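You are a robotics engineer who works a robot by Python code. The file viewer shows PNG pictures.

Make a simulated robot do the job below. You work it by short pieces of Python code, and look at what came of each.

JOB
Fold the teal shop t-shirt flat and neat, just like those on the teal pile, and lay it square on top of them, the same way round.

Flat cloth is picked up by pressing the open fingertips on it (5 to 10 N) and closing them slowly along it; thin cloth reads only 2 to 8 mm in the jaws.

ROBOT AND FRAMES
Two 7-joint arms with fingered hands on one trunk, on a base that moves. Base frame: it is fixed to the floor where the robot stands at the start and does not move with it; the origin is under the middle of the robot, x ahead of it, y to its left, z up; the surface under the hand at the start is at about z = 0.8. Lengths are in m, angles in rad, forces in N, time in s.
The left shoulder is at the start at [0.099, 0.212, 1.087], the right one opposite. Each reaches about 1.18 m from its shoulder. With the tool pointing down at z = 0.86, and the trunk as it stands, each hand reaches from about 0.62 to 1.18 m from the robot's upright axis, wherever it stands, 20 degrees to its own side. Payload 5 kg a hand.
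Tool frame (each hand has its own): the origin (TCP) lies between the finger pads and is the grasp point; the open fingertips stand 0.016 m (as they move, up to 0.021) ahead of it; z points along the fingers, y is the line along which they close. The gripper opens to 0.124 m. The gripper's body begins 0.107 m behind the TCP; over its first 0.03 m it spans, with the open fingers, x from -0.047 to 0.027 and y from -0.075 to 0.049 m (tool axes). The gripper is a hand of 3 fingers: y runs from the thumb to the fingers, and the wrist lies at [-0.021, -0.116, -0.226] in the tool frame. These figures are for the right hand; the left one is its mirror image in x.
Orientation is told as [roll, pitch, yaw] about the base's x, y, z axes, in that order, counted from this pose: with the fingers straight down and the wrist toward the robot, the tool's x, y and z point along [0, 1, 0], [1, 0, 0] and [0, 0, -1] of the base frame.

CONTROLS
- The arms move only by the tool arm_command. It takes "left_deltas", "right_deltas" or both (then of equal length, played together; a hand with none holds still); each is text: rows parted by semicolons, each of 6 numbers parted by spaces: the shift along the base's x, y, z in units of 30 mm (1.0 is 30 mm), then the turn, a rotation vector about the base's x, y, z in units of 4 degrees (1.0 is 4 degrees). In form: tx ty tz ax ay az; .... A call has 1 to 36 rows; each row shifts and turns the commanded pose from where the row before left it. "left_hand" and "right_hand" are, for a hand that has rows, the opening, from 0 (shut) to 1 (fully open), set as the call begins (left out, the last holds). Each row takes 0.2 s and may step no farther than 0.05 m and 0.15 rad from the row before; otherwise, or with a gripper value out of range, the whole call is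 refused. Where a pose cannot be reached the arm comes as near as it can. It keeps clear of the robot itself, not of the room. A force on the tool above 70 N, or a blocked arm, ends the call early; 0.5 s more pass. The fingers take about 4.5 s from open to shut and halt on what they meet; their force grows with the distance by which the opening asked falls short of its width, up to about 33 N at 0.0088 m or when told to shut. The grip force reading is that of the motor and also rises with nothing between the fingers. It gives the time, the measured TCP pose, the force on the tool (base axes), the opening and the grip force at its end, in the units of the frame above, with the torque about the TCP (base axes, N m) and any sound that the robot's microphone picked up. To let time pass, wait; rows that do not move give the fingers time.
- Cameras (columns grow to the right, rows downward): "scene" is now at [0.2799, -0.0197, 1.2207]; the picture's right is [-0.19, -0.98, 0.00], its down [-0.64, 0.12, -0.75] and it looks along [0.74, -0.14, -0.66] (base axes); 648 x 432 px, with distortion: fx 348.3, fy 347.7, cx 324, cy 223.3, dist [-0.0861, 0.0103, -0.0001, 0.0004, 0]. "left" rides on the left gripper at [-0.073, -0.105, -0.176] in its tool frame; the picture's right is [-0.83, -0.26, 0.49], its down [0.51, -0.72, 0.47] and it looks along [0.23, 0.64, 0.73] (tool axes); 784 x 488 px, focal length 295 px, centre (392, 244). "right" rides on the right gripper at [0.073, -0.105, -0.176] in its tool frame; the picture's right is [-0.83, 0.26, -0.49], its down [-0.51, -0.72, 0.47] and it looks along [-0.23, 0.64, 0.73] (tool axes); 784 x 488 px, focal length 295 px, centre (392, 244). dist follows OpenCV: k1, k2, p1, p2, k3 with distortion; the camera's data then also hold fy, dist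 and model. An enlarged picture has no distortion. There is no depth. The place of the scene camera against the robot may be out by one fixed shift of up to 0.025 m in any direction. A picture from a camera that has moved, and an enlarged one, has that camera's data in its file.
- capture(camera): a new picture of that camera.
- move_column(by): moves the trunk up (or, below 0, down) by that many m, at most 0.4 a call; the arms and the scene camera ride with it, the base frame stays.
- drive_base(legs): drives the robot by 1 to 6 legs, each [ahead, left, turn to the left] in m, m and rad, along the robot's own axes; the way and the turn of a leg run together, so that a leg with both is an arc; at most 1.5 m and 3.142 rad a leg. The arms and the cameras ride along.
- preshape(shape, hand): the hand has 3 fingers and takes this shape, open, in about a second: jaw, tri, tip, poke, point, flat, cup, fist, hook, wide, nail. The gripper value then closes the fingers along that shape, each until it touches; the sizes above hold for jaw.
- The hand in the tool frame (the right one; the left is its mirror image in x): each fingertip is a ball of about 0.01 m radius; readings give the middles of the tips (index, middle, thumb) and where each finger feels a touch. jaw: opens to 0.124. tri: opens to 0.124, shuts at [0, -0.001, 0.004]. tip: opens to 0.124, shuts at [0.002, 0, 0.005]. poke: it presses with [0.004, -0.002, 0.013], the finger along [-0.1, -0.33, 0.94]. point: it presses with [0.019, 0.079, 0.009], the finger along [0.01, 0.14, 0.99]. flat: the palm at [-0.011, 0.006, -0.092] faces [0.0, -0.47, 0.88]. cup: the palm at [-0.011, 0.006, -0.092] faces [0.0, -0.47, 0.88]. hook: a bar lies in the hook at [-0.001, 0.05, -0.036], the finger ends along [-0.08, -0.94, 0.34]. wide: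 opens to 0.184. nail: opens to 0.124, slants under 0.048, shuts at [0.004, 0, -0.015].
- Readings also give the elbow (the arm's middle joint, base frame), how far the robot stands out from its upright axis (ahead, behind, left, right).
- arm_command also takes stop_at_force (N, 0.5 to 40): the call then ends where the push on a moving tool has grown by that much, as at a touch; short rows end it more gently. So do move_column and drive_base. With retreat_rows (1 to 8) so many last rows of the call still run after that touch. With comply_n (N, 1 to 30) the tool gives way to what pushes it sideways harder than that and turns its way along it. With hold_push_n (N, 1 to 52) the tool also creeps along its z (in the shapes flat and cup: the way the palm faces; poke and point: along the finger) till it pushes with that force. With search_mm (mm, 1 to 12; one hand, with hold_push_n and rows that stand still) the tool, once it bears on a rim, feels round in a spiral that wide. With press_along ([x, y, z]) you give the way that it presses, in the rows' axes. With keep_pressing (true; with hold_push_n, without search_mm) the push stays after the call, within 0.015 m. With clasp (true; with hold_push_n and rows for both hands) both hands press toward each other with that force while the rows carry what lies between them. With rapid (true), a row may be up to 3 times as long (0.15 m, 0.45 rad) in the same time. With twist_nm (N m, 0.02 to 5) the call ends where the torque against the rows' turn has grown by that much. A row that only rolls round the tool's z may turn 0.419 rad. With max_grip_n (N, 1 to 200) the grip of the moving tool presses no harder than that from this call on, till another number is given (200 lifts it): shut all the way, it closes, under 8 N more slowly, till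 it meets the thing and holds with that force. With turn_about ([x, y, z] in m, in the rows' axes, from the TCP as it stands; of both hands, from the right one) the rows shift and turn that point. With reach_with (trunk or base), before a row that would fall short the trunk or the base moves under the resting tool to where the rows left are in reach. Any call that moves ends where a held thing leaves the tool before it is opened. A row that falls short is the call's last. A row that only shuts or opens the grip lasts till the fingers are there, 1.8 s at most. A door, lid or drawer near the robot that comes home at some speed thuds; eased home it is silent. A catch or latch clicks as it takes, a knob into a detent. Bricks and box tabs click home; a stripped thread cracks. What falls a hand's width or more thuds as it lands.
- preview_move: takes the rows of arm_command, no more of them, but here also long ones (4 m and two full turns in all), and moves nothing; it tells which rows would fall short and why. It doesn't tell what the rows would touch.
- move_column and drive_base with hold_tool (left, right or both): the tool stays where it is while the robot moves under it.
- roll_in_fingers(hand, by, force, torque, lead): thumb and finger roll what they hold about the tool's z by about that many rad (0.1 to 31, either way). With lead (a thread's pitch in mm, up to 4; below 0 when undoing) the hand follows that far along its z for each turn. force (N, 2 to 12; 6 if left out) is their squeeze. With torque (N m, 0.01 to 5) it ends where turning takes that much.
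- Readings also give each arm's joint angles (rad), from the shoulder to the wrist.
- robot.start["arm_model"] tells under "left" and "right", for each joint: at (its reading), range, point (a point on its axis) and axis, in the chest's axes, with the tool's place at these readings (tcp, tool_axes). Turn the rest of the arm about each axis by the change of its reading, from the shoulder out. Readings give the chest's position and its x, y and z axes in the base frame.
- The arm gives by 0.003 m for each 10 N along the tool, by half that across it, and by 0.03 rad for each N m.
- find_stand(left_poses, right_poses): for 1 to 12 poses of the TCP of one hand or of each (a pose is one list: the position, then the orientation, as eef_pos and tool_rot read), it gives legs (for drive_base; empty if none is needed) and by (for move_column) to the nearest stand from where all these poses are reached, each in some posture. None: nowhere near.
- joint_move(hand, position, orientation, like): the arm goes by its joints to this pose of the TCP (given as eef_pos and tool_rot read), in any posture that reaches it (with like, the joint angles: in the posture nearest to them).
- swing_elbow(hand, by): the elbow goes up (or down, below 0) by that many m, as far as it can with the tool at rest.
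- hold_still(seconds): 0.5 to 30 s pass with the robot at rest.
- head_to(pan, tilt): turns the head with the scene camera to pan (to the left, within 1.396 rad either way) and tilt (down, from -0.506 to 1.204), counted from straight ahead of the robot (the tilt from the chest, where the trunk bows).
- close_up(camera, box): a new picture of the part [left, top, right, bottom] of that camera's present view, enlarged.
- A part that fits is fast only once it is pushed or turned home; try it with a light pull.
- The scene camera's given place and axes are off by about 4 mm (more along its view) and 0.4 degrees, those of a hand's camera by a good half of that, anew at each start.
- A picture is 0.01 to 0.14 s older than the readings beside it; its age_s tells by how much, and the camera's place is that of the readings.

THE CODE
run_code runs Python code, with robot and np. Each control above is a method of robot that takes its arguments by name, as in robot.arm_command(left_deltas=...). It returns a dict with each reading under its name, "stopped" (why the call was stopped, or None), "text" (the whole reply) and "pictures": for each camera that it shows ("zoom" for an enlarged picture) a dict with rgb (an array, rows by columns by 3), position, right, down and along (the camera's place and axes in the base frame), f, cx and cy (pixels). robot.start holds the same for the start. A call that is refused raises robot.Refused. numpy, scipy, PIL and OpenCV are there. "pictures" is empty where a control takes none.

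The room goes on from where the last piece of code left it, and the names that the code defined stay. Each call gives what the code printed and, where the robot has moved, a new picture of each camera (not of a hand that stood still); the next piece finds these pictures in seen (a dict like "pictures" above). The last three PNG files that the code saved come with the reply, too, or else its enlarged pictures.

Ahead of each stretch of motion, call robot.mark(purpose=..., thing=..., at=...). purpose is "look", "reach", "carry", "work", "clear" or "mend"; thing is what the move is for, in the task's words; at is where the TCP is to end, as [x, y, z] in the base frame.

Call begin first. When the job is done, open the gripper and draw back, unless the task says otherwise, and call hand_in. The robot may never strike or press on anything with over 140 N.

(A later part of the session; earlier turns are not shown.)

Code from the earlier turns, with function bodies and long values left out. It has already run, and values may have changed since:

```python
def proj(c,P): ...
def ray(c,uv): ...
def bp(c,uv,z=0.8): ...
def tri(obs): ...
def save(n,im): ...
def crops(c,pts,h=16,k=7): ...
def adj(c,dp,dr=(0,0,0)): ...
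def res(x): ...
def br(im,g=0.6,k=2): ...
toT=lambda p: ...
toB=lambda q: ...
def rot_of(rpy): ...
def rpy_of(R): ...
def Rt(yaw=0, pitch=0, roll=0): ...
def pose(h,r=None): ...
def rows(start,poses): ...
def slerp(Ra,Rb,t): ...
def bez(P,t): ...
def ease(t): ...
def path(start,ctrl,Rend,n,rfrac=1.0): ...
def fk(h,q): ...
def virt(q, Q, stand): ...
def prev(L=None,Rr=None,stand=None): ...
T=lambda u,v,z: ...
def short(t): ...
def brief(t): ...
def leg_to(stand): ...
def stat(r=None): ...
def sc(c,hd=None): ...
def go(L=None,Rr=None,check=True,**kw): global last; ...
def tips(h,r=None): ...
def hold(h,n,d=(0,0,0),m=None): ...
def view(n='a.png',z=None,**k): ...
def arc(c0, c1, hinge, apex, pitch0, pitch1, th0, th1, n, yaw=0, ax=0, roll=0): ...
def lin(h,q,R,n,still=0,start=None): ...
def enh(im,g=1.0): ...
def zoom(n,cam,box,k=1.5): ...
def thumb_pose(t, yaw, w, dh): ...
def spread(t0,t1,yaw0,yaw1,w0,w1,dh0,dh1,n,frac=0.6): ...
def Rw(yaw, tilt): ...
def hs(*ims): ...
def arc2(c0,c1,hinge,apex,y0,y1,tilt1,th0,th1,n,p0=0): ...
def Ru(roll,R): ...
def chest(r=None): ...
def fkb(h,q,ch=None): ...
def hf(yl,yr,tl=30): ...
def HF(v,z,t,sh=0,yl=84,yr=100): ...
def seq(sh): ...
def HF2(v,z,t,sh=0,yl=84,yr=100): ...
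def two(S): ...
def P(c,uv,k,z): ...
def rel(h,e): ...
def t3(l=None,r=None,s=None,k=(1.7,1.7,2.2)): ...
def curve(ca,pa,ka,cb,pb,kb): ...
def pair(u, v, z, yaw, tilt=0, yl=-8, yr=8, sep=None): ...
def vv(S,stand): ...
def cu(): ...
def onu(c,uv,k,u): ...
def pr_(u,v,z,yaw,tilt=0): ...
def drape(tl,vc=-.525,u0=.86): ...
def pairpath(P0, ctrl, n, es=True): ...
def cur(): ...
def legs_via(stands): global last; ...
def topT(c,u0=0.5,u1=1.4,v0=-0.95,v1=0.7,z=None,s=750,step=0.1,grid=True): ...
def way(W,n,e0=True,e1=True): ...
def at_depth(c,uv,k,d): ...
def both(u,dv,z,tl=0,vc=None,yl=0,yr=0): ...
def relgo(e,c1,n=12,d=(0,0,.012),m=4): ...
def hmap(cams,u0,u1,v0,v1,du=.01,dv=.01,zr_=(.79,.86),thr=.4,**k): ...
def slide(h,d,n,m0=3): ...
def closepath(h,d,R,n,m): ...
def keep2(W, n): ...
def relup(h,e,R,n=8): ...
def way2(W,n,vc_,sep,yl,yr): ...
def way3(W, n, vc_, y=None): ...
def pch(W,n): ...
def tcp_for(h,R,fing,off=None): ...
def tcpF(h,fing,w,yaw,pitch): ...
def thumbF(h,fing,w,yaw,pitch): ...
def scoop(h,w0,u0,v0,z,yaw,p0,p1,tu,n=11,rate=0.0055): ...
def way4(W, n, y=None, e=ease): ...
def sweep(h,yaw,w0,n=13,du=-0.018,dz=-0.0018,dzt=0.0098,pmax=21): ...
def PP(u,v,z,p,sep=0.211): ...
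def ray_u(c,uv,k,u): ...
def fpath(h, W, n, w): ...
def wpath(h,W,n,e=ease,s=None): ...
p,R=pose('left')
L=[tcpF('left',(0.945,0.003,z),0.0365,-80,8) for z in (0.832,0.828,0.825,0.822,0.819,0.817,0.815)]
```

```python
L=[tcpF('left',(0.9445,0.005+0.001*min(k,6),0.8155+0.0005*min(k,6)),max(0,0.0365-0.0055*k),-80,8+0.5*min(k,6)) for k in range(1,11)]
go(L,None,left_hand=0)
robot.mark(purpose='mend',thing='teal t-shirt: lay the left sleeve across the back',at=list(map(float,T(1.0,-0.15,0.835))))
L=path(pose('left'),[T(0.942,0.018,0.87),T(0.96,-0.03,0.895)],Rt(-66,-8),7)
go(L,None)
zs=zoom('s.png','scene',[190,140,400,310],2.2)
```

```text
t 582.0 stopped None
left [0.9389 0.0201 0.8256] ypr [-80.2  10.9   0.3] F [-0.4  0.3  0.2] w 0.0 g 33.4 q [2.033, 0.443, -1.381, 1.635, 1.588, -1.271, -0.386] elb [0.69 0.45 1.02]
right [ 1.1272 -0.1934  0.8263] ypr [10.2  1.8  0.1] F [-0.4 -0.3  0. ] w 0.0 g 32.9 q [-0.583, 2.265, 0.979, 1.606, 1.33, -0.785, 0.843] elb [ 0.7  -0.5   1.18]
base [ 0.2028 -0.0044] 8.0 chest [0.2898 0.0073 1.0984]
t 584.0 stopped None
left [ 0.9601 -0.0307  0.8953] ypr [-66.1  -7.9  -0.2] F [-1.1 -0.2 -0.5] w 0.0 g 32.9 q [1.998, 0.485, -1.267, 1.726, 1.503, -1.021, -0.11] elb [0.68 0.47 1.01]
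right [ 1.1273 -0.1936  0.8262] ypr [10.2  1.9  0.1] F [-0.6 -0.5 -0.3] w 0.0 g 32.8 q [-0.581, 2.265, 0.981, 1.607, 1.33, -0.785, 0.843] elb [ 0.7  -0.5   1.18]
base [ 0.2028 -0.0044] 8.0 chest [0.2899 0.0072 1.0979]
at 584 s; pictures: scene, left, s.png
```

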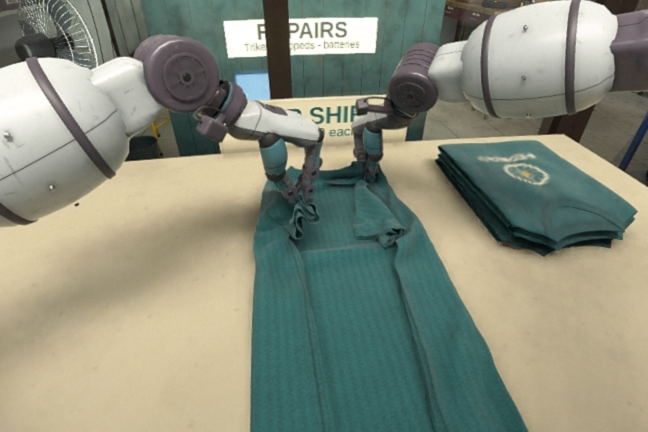

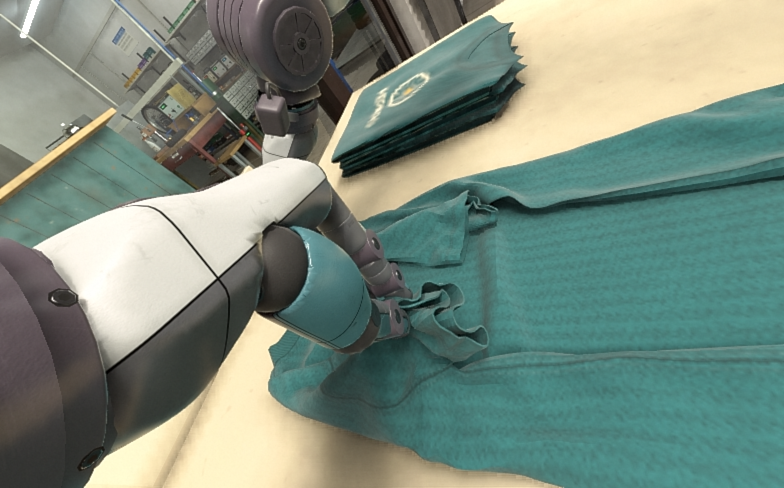

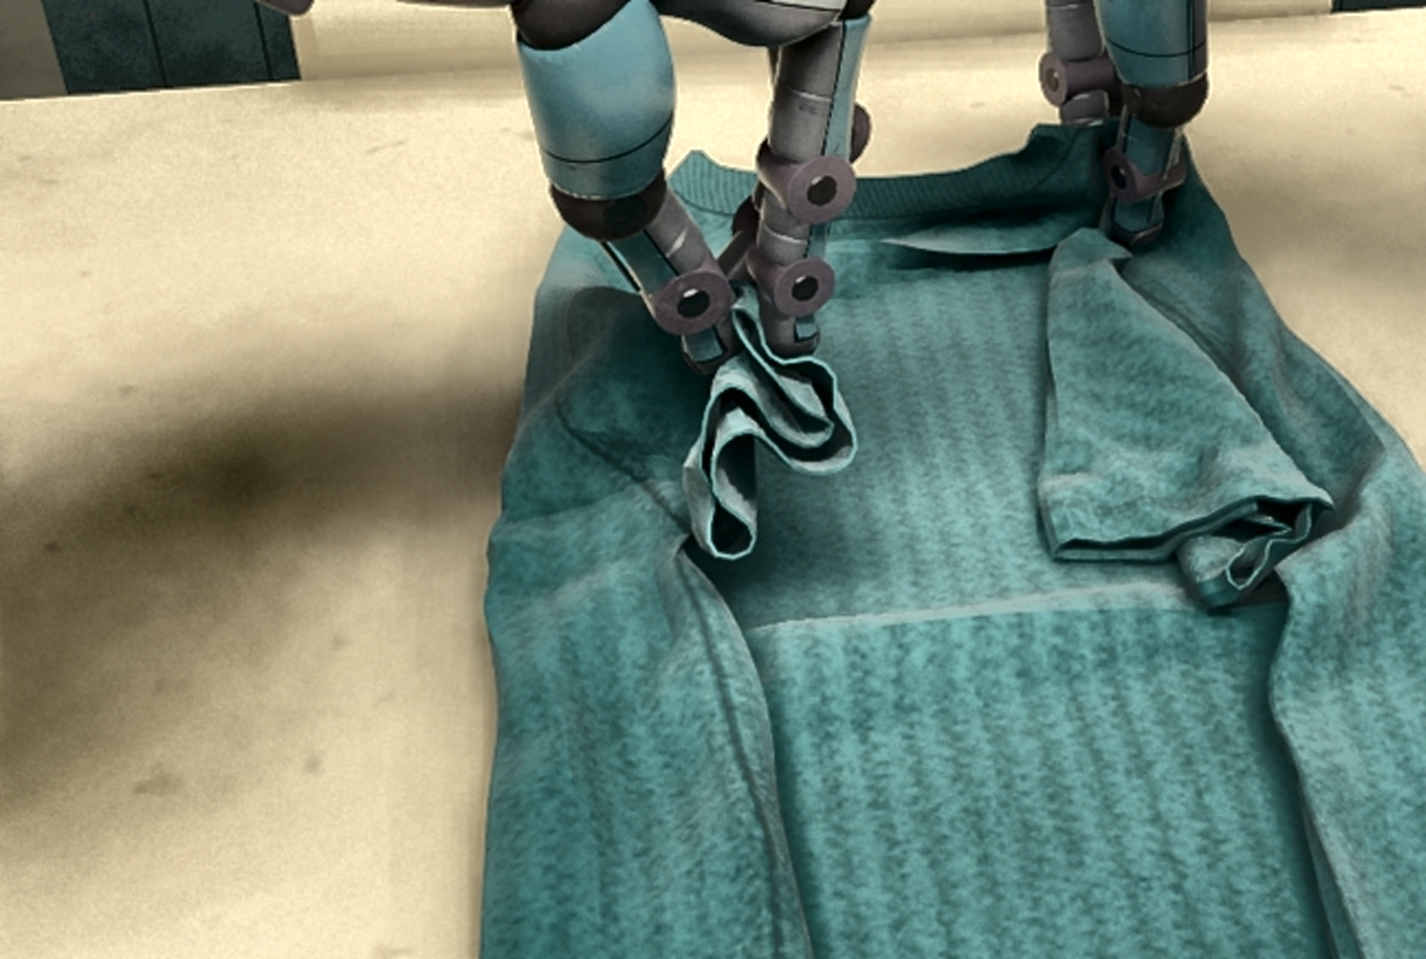

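```python
L=path(pose('left'),[T(0.985,-0.08,0.885),T(1.003,-0.115,0.86),T(1.008,-0.128,0.828)],Rt(-38,-24),9)
print(brief(prev(L,None)))
go(L,None)
zs=zoom('s.png','scene',[200,140,440,310],2.2)
view('a.png',u0=0.7,u1=1.25,v0=-0.3,v1=0.2,s=1800,z=0.805)
```

```text
OK
t 588.3 stopped None
left [ 1.0086 -0.1281  0.8271] ypr [-38. -24.   0.] F [-1.7  0.   0.3] w 0.0 g 33.0 q [1.775, 0.34, -1.276, 1.787, 0.579, -0.894, 0.709] elb [0.68 0.4  0.9 ]
right [ 1.1271 -0.1934  0.8263] ypr [10.2  1.8  0.1] F [-0.7 -0.2 -0.5] w 0.0 g 33.1 q [-0.581, 2.265, 0.981, 1.607, 1.33, -0.785, 0.843] elb [ 0.7  -0.5   1.18]
base [ 0.2028 -0.0044] 8.0 chest [0.2898 0.0073 1.0979]
at 588 s; pictures: scene, left, s.png, a.png
```

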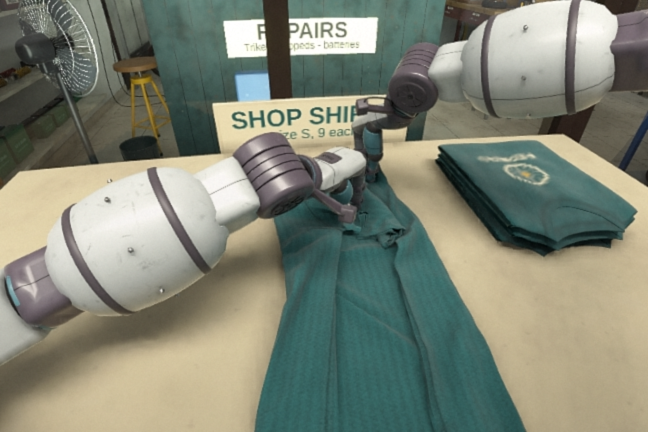

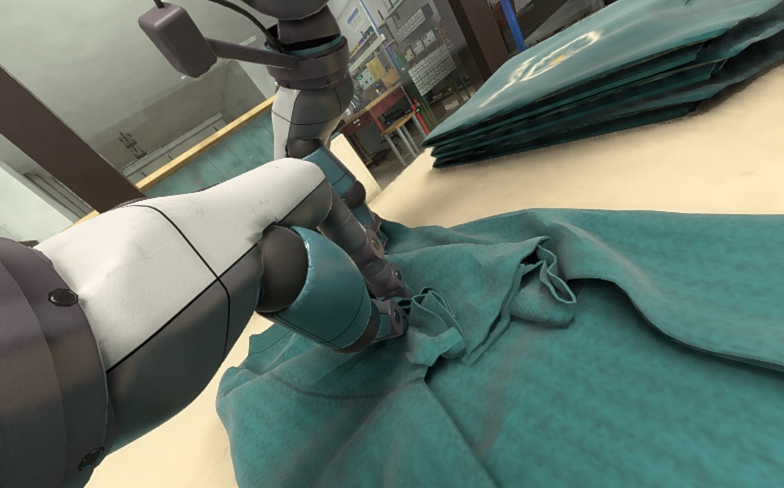

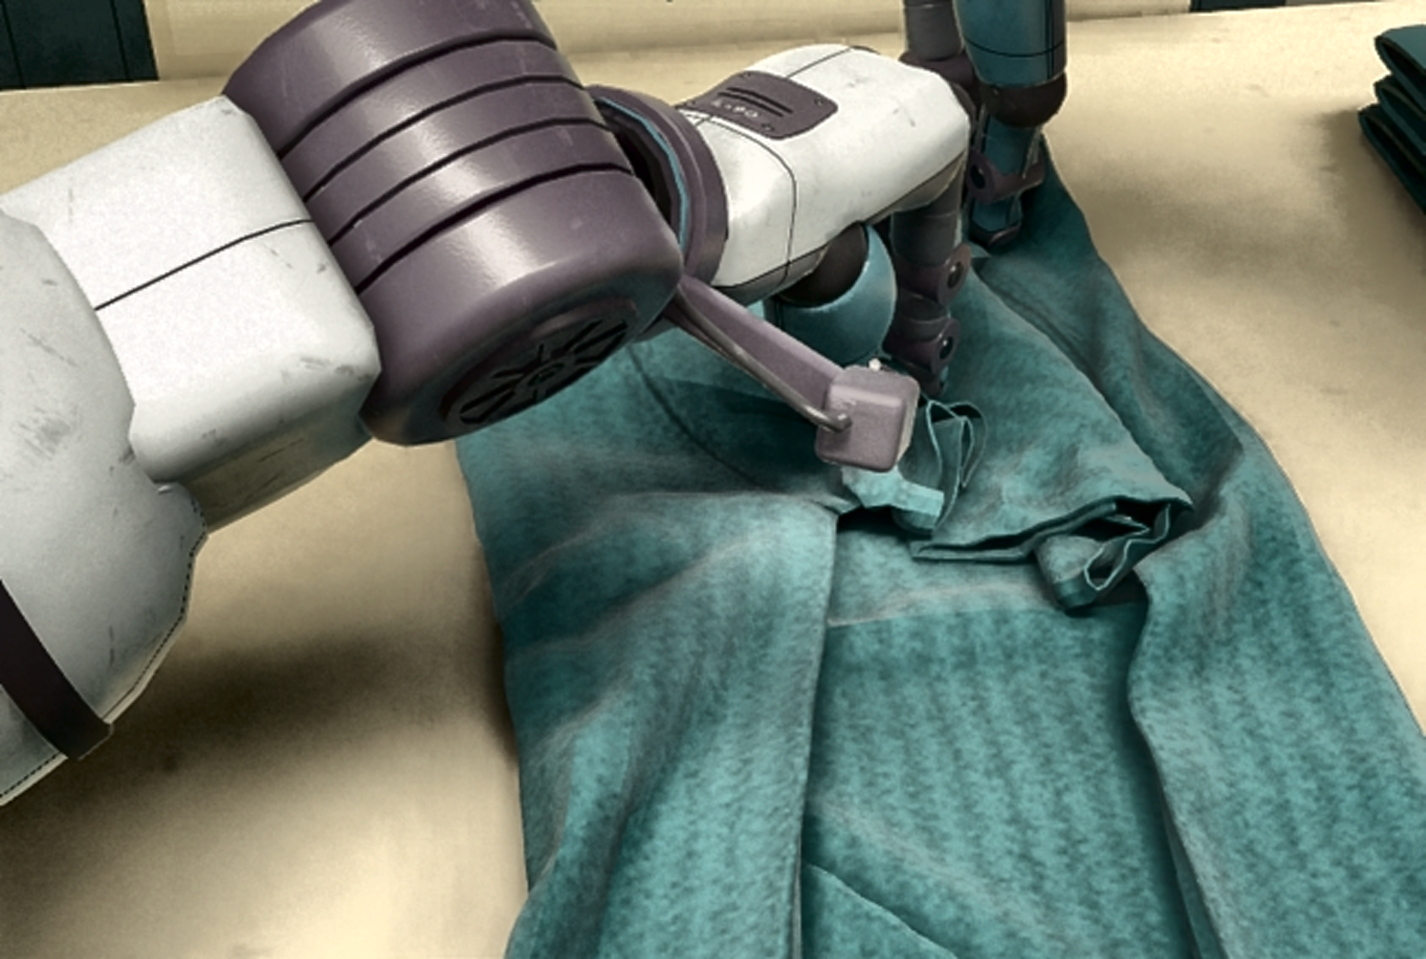

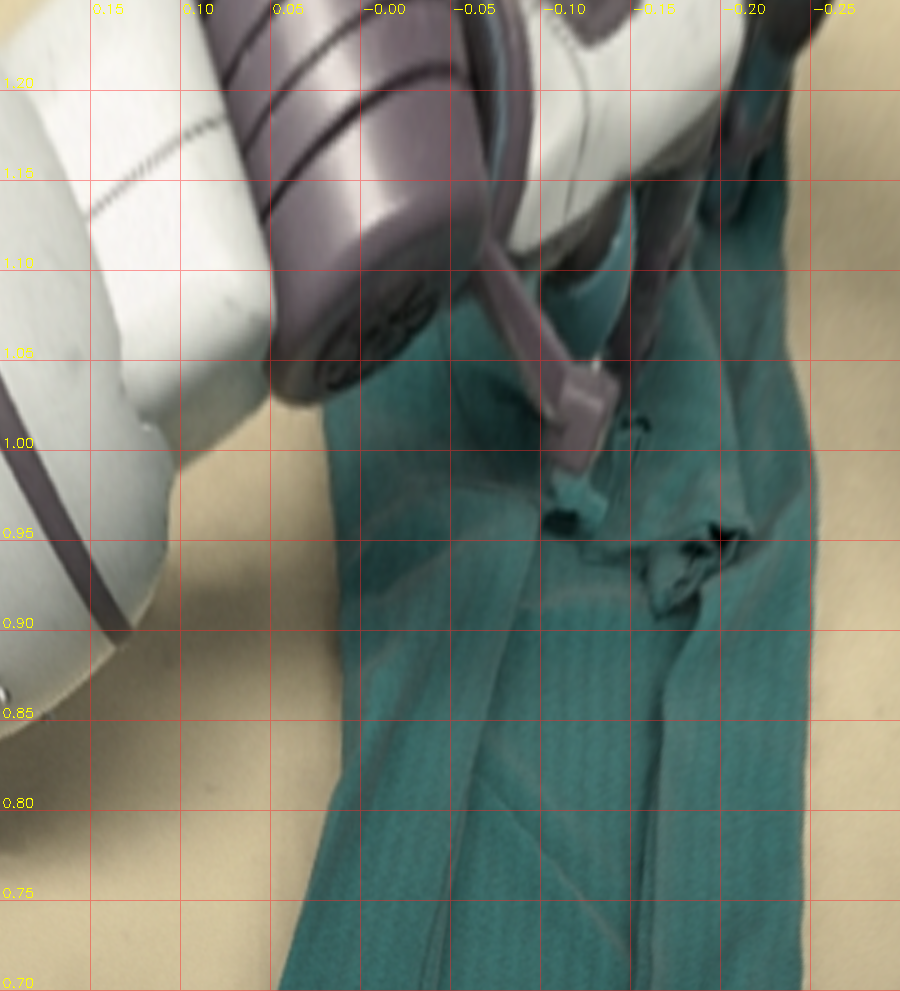

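```python
L,_=wpath('left',[(0.99,-0.05,0.895,-48,-14),(0.962,0.042,0.922,-58,-4)],11)
go(L,None)
zs=zoom('s.png','scene',[200,140,440,400],2.2)
view('a.png',u0=0.65,u1=1.25,v0=-0.3,v1=0.2,s=1600,z=0.805)
```

```text
t 591.1 stopped None
left [0.9615 0.0416 0.9219] ypr [-57.8  -4.4   0. ] F [-0.8  0.  -0.7] w 0.0 g 33.1 q [2.049, 0.592, -1.258, 1.777, 1.484, -1.094, 0.01] elb [0.65 0.51 1.03]
right [ 1.1273 -0.1937  0.8262] ypr [10.2  1.8  0.1] F [-0.3 -0.2 -0.2] w 0.0 g 33.4 q [-0.581, 2.265, 0.981, 1.607, 1.33, -0.787, 0.843] elb [ 0.7  -0.5   1.18]
base [ 0.2028 -0.0044] 8.0 chest [0.2901 0.0072 1.0974]
at 591 s; pictures: scene, left, s.png, a.png
```

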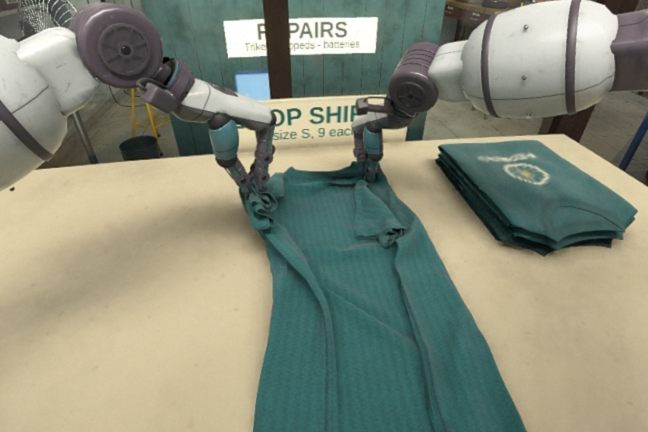

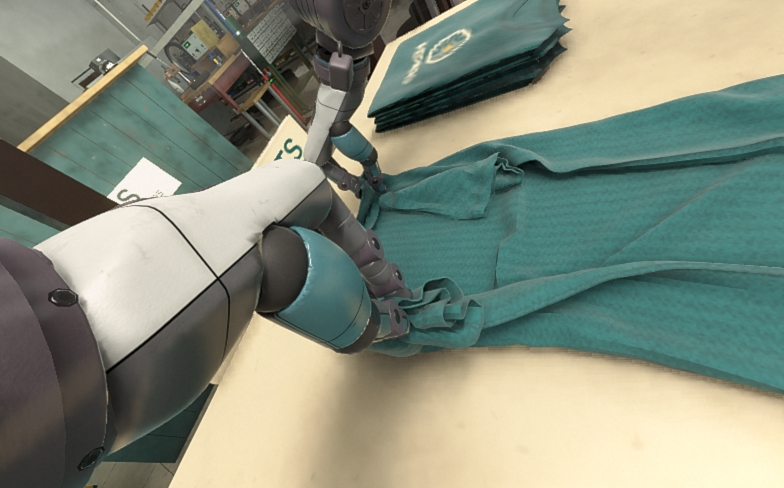

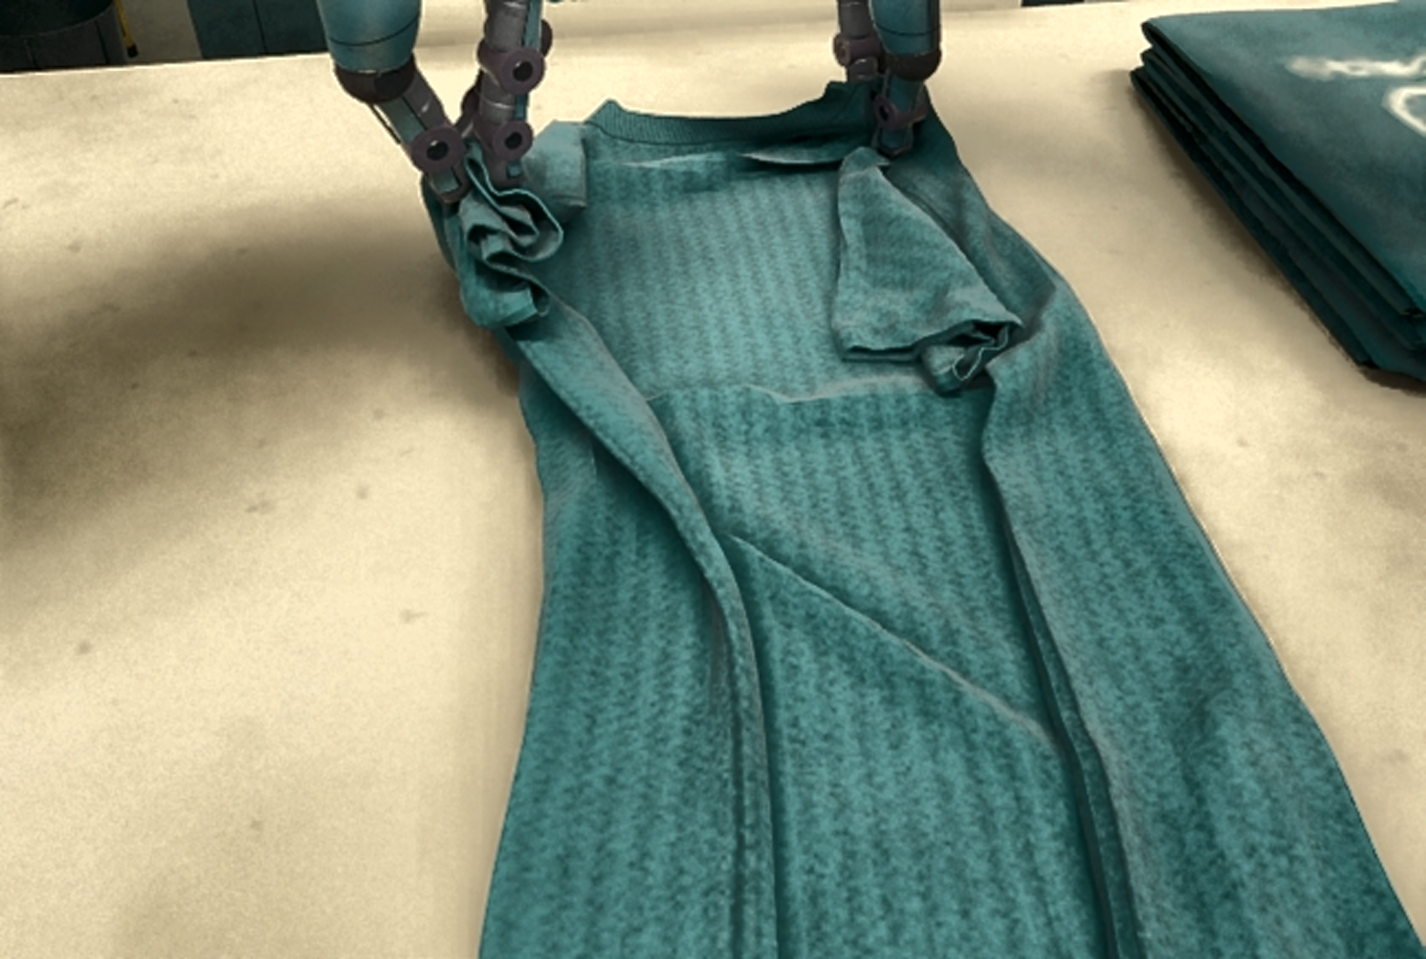

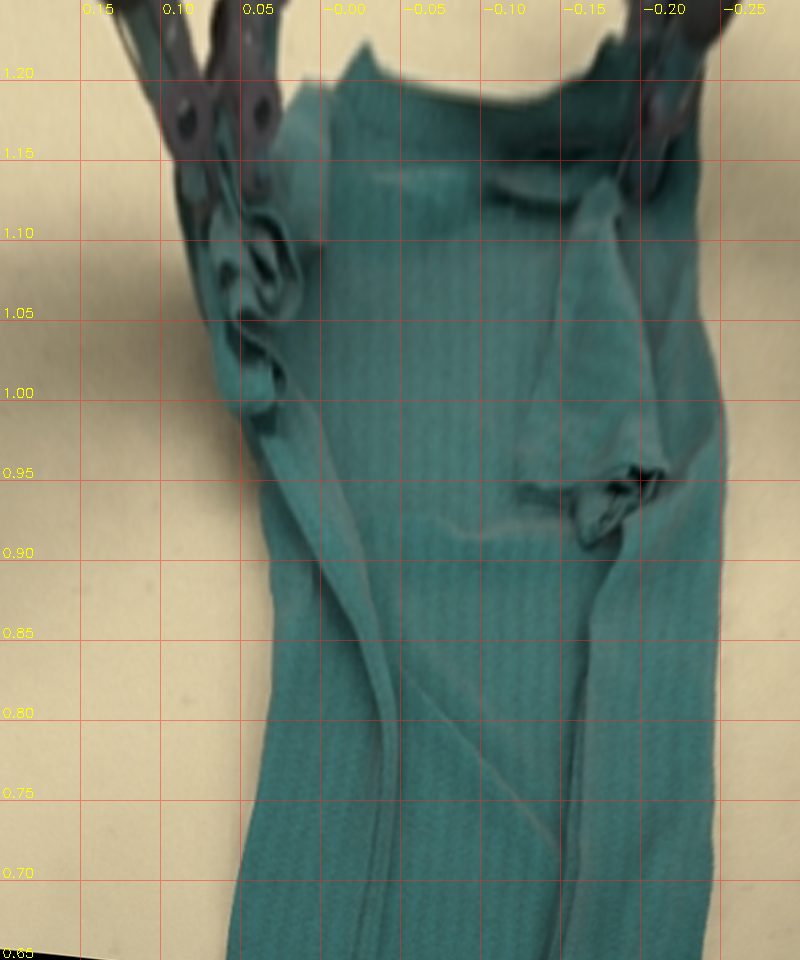

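```python
L,_=wpath('left',[(0.975,-0.015,0.888,-52,-10),(0.988,-0.06,0.848,-46,-14),(0.992,-0.076,0.828,-45,-15)],9)
go(L,None)
view('a.png',u0=0.65,u1=1.25,v0=-0.3,v1=0.2,s=1600,z=0.805)
zl=zoom('l.png','left',[150,150,650,488],1.7)
```

```text
t 593.7 stopped None
left [ 0.9924 -0.0755  0.828 ] ypr [-45.3 -14.7   0.1] F [-1.  -0.1  0.3] w 0.0 g 33.2 q [1.895, 0.433, -1.337, 1.78, 0.946, -0.89, 0.473] elb [0.68 0.45 0.96]
right [ 1.1272 -0.1933  0.8265] ypr [10.2  1.8  0.1] F [-0.6 -0.3 -0.4] w 0.0 g 33.2 q [-0.581, 2.265, 0.981, 1.607, 1.33, -0.787, 0.843] elb [ 0.7  -0.5   1.18]
base [ 0.2028 -0.0044] 8.0 chest [0.29   0.0073 1.0974]
at 594 s; pictures: scene, left, a.png, l.png
```

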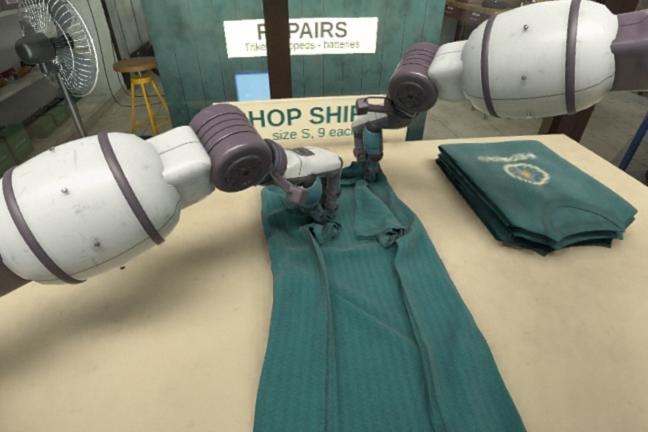

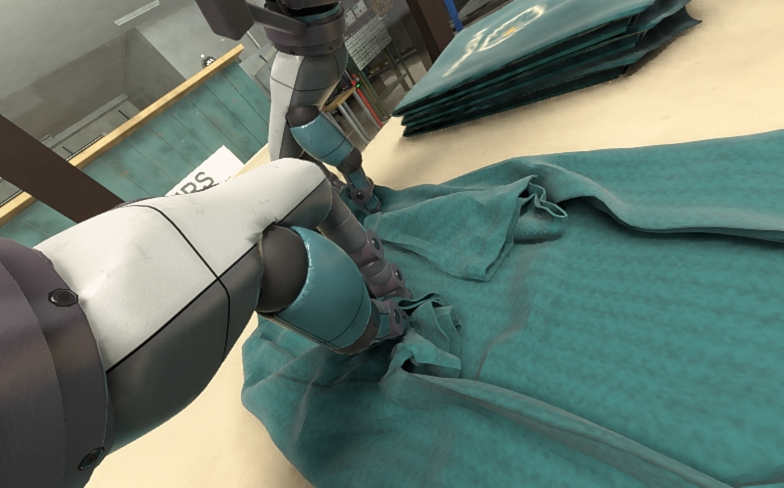

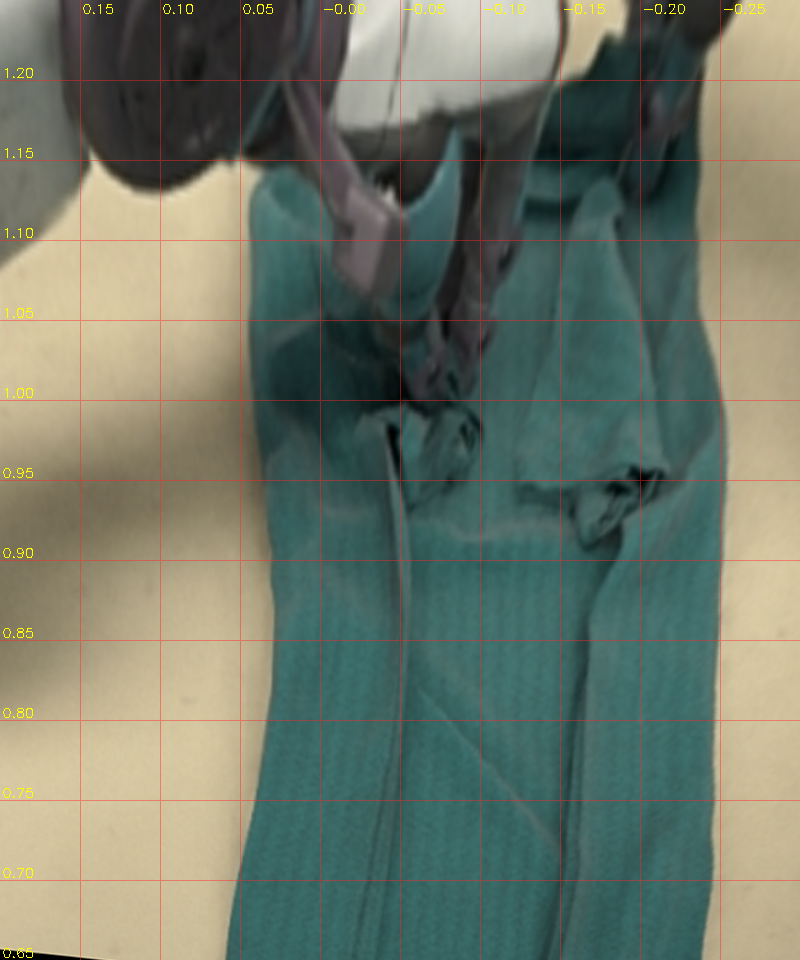

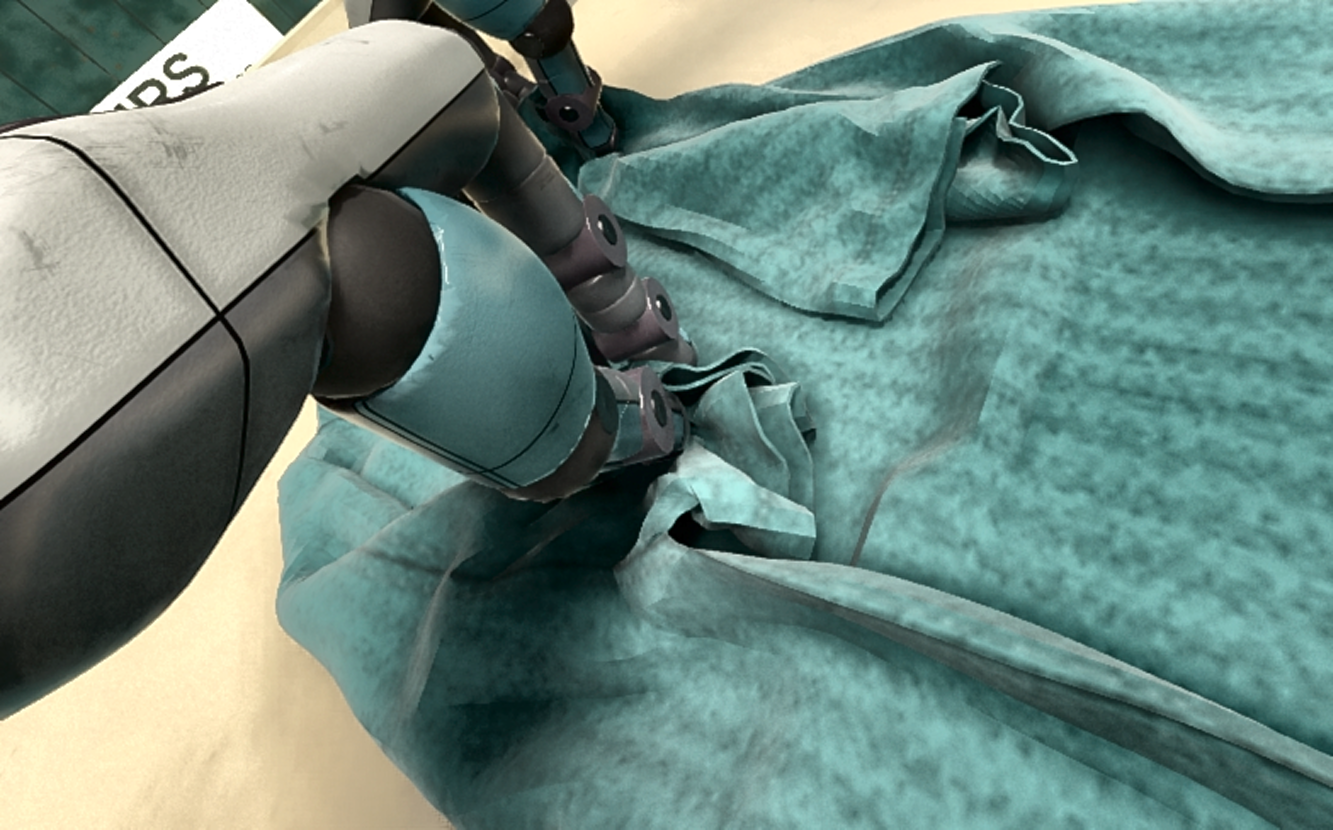

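```python
go(lin('left',T(0.997,-0.096,0.828),Rt(-45,-15),3),None)
p,R=pose('left')
L=[(p+toB((0.0005*i,-0.0015*i,0.001*i)),R) for i in (1,2,3,4)]
L+=path(L[-1],[T(1.005,-0.105,0.90),T(1.10,-0.02,0.94),T(1.15,0.02,0.90)],Rt(-8,6),14)
robot.mark(purpose='reach',thing='teal t-shirt: left shoulder together with its flap',at=list(map(float,T(1.15,0.015,0.817))))
go(L,None,left_hand=0.04/0.124)
zs=zoom('s.png','scene',[220,130,420,280],2.2)
zl=zoom('l.png','left',[250,220,650,488],1.7)
zr=zoom('r.png','right',[0,50,400,400],1.7)
```

```text
t 594.9 stopped None
left [ 0.9964 -0.0959  0.8277] ypr [-44.7 -15.   -0.3] F [-1.3  0.3  0.3] w 0.0 g 33.9 q [1.89, 0.393, -1.333, 1.754, 0.92, -0.899, 0.497] elb [0.69 0.43 0.95]
right [ 1.1272 -0.1933  0.8264] ypr [10.2  1.8  0.1] F [-0.6 -0.4 -0.3] w 0.0 g 32.8 q [-0.581, 2.265, 0.981, 1.607, 1.33, -0.787, 0.843] elb [ 0.7  -0.5   1.18]
base [ 0.2028 -0.0043] 8.0 chest [0.29   0.0074 1.0974]
t 599.0 stopped None
left [1.1504 0.0196 0.8999] ypr [-8.2  6.  -0.1] F [-0.7 -0.1  0. ] w 0.0408 g 0.1 q [2.115, 0.199, -1.297, 1.18, 1.058, -1.344, 0.675] elb [0.74 0.35 1.05]
right [ 1.1272 -0.1933  0.8264] ypr [10.2  1.8  0.1] F [-0.5 -0.3 -0.2] w 0.0 g 33.1 q [-0.581, 2.265, 0.981, 1.607, 1.33, -0.787, 0.843] elb [ 0.7  -0.5   1.18]
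base [ 0.2028 -0.0044] 8.0 chest [0.2901 0.0073 1.0974]
at 599 s; pictures: scene, left, s.png, l.png, r.png
```

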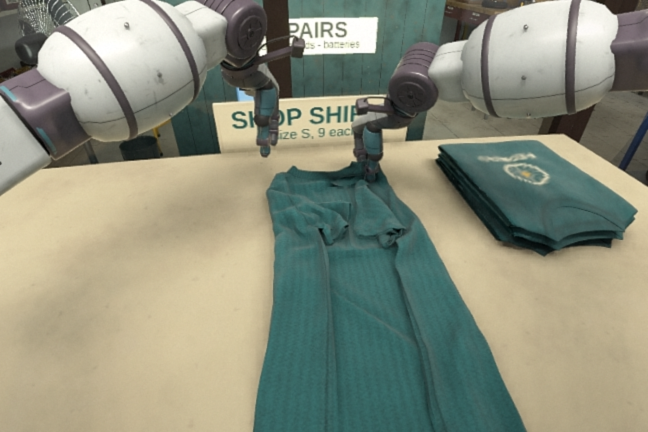

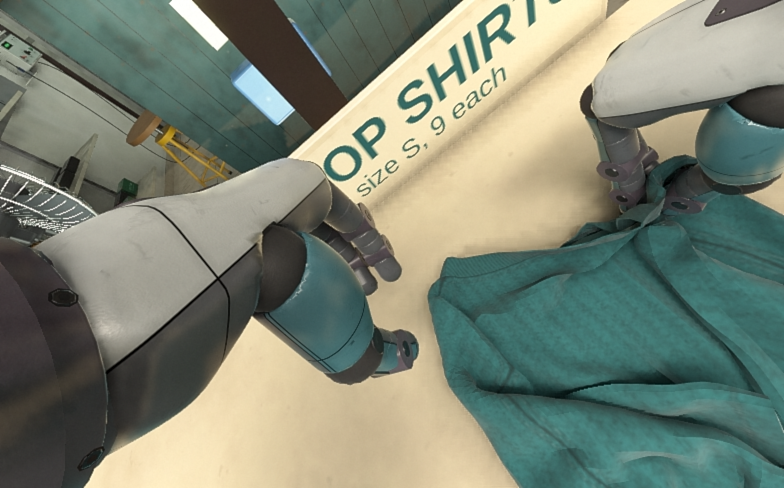

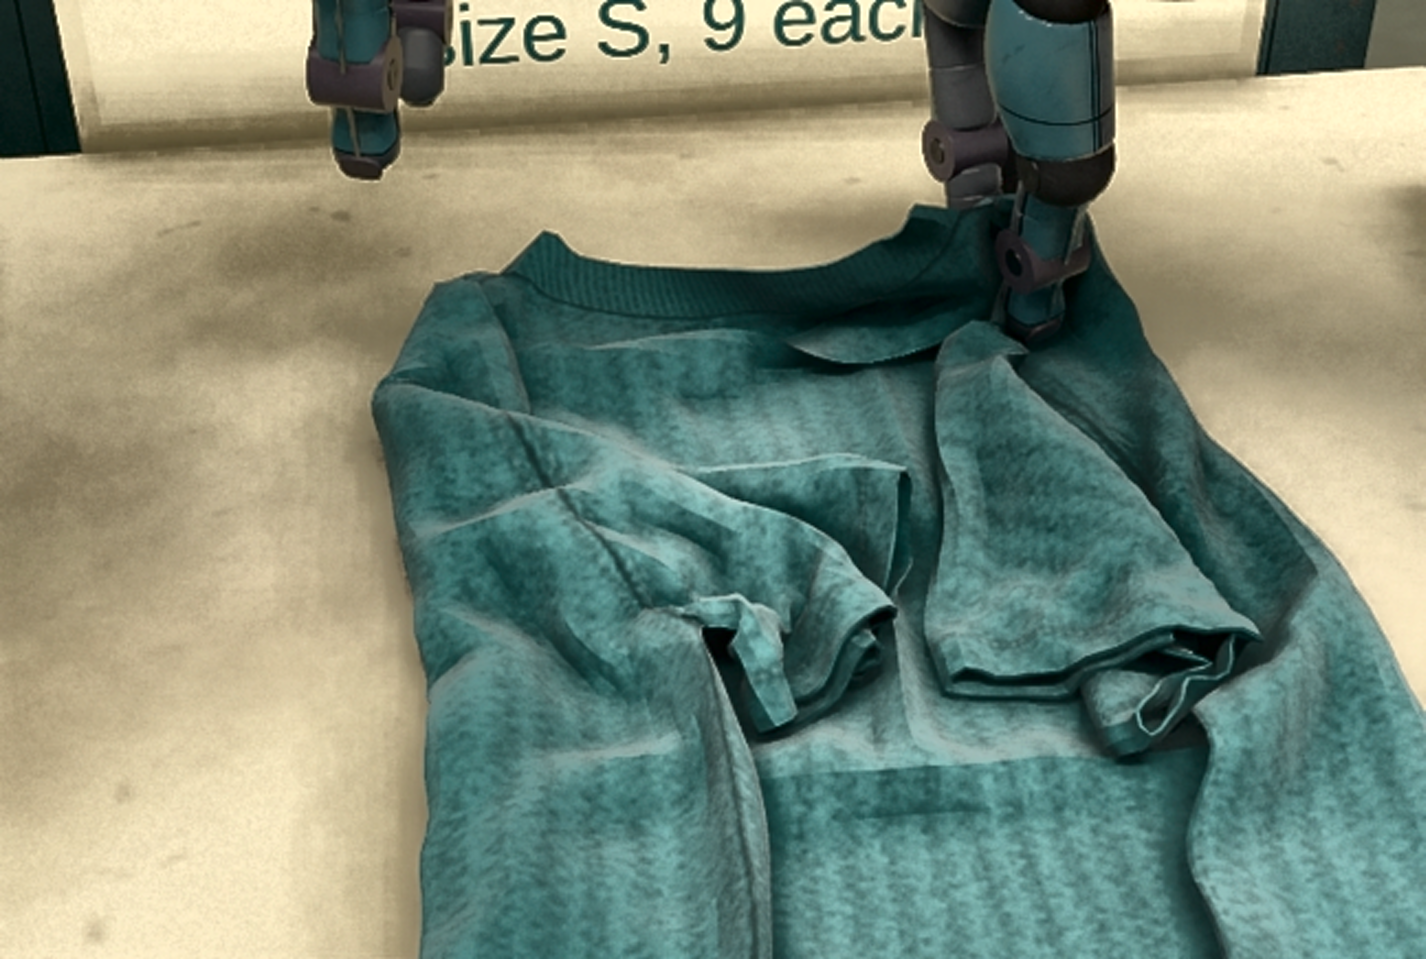

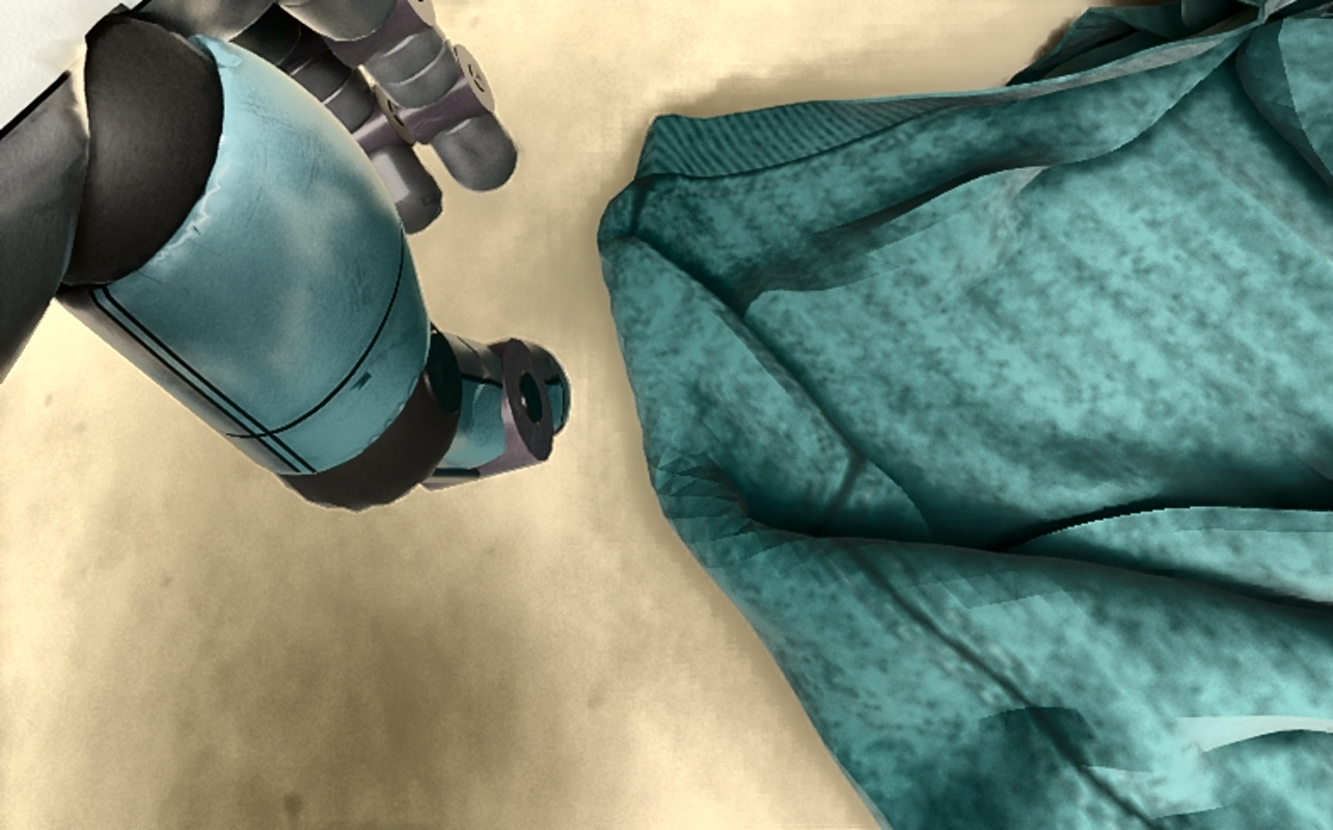

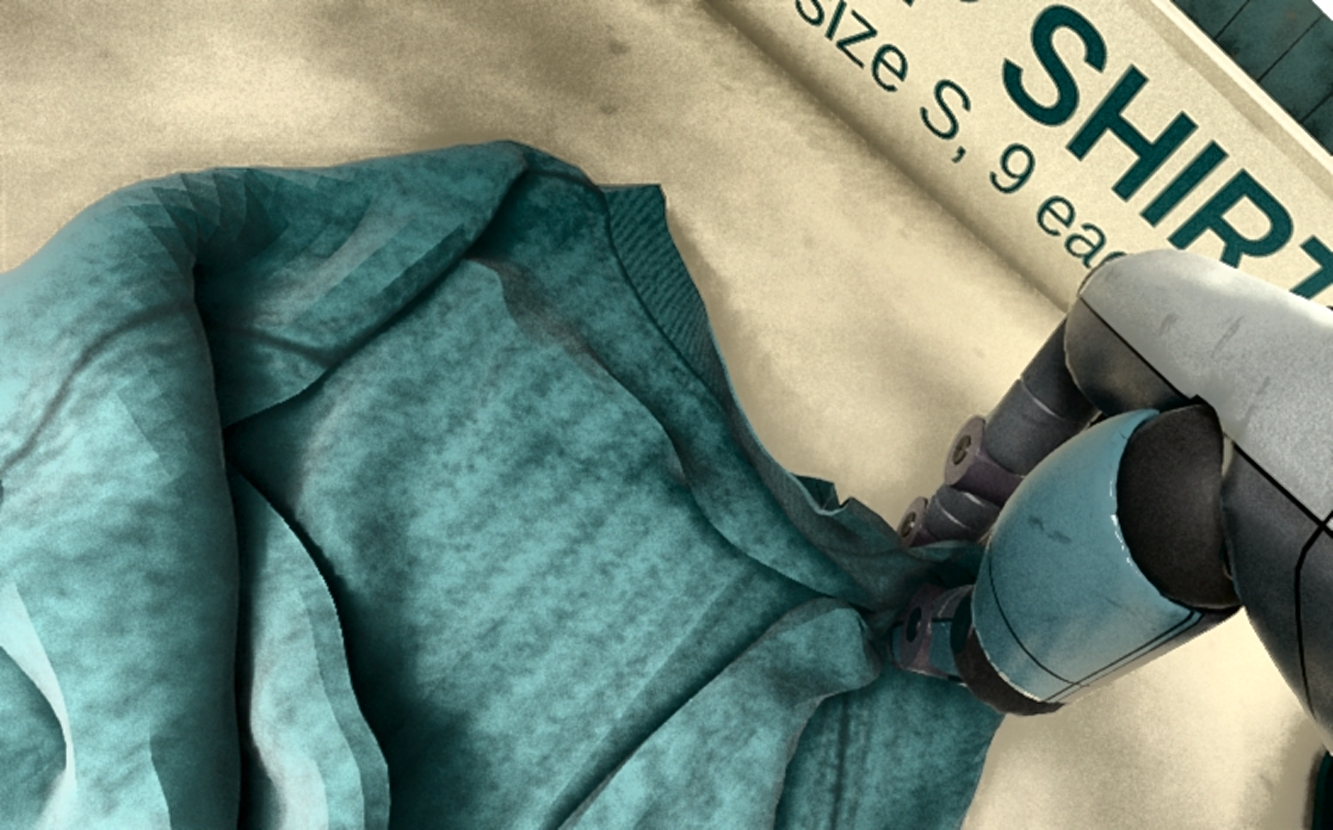

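```python
print('neck tip',t3((660,117),(660,185),(547,232)))
print('rib/seam',t3((640,178),(598,187),(503,275)))
print('corner',t3((605,225),(510,142),(440,283)))
print('shoulder pt',t3((860,455),(335,362),None))
print('pleat out',t3((665,510),(170,172),(378,390)))
print('pleat at seam',t3((850,545),(175,310),(512,412)))
print('cuff top',t3(None,(388,790),(907,470)))
ims=[enh(topT(c,u0=0.98,u1=1.24,v0=-0.12,v1=0.08,z=0.805,s=2600,step=0.02)) for c in (zl,zs,zr)]
save('a.png',np.hstack(ims))
```

```text
neck tip (array([ 1.1979, -0.0332,  0.8185]), array([0.0026, 0.0022, 0.0014]))
rib/seam (array([ 1.1901, -0.0157,  0.8063]), array([0.0028, 0.0024, 0.0016]))
corner (array([1.1785, 0.0058, 0.812 ]), array([0.0022, 0.0026, 0.0013]))
shoulder pt (array([ 1.0893, -0.0187,  0.7925]), array([0.0014, 0.0014]))
pleat out (array([1.098 , 0.0302, 0.8187]), array([0.0022, 0.0035, 0.0018]))
pleat at seam (array([ 1.0688, -0.0094,  0.8263]), array([0.0034, 0.0017, 0.0024]))
cuff top (array([ 1.0181, -0.1217,  0.8294]), array([0.0058, 0.0058]))
at 599 s; pictures: a.png
```

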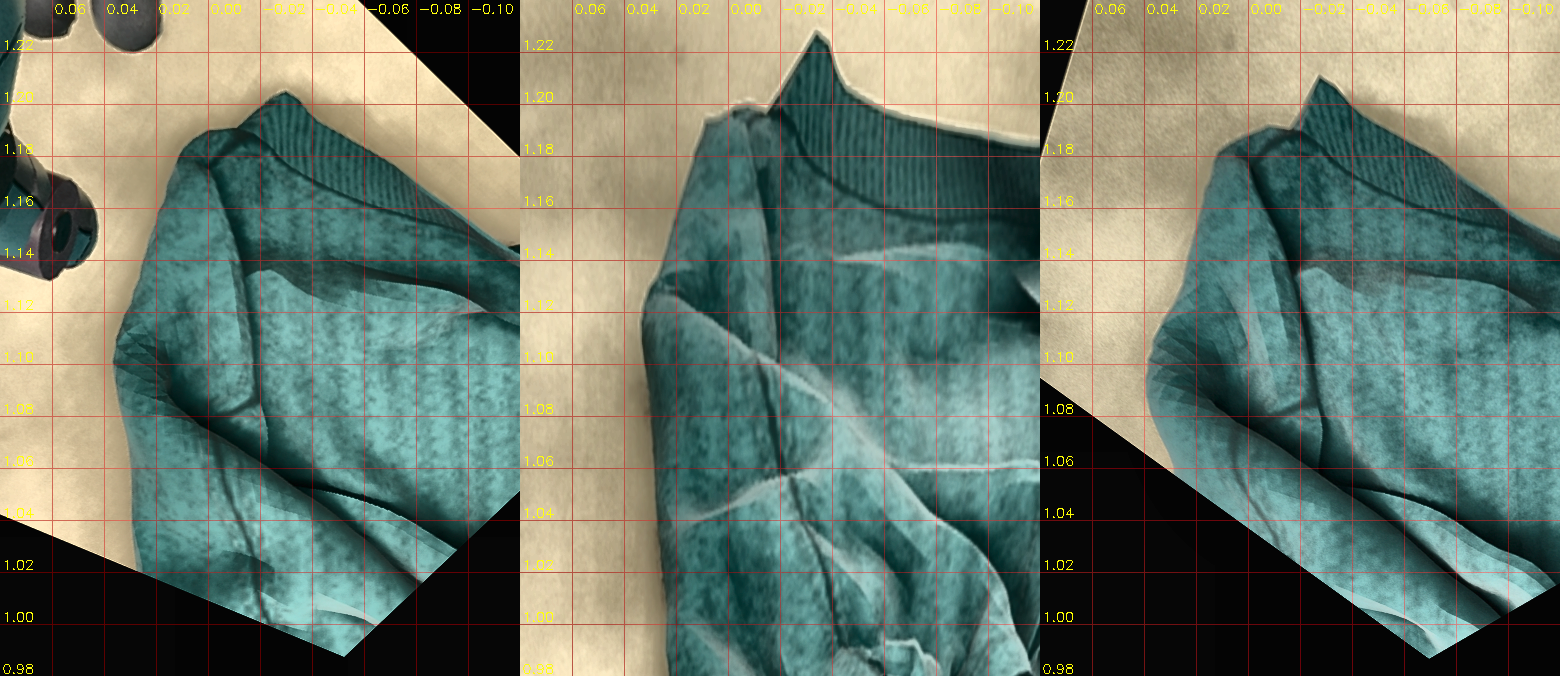

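```python
L=fpath('left',[(1.198,0.008,0.85,4,4),(1.205,0.003,0.822,8,4)],7,0.0408)
go(L,None)
L=[tcpF('left',(1.205,0.003,z),0.0408,8,4) for z in (0.818,0.815,0.812,0.810,0.808,0.806,0.804)]
go(L,None,stop_at_force=3.5)
print(tips('left'))
zl=zoom('l.png','left',[320,220,520,400],1.7)
zr=zoom('r.png','right',[80,40,280,200],1.7)
```

```text
t 601.5 stopped None
left [ 1.1758 -0.0051  0.8298] ypr [7.8 4.  0.2] F [-0.5  0.  -0.1] w 0.0408 g 0.0 q [2.063, 0.101, -1.367, 1.079, 0.883, -1.34, 0.983] elb [0.75 0.3  1.03]
right [ 1.1273 -0.1935  0.8263] ypr [10.2  1.8  0.1] F [-0.3 -0.3 -0.3] w 0.0 g 33.1 q [-0.581, 2.265, 0.981, 1.607, 1.33, -0.787, 0.843] elb [ 0.7  -0.5   1.18]
base [ 0.2028 -0.0044] 8.0 chest [0.2901 0.0072 1.0973]
t 603.6 stopped stopped in row 7 (left hand): the force on the tool changed by as much as was asked; the commanded pose now lies on the row's line, as far along as the tool got
left [ 1.1757 -0.0047  0.8156] ypr [8.3 4.  0.2] F [-0.6 -0.   0. ] w 0.0408 g 0.0 q [2.054, 0.103, -1.386, 1.077, 0.88, -1.325, 1.002] elb [0.75 0.3  1.02]
right [ 1.1272 -0.1935  0.8264] ypr [10.2  1.8  0.1] F [-0.4 -0.6 -0.2] w 0.0 g 33.2 q [-0.581, 2.265, 0.981, 1.607, 1.33, -0.787, 0.843] elb [ 0.7  -0.5   1.18]
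base [ 0.2028 -0.0044] 8.0 chest [0.2899 0.0073 1.0976]
  > stopped in row 7 (left hand): the force on the tool changed by as much as was asked; the commanded pose now lies on the row's line, as far along as the tool got
[[ 1.2059 -0.0079  0.8086]
 [ 1.2029  0.0159  0.8086]
 [ 1.1444 -0.0088  0.815 ]]
at 604 s; pictures: scene, left, l.png, r.png
```

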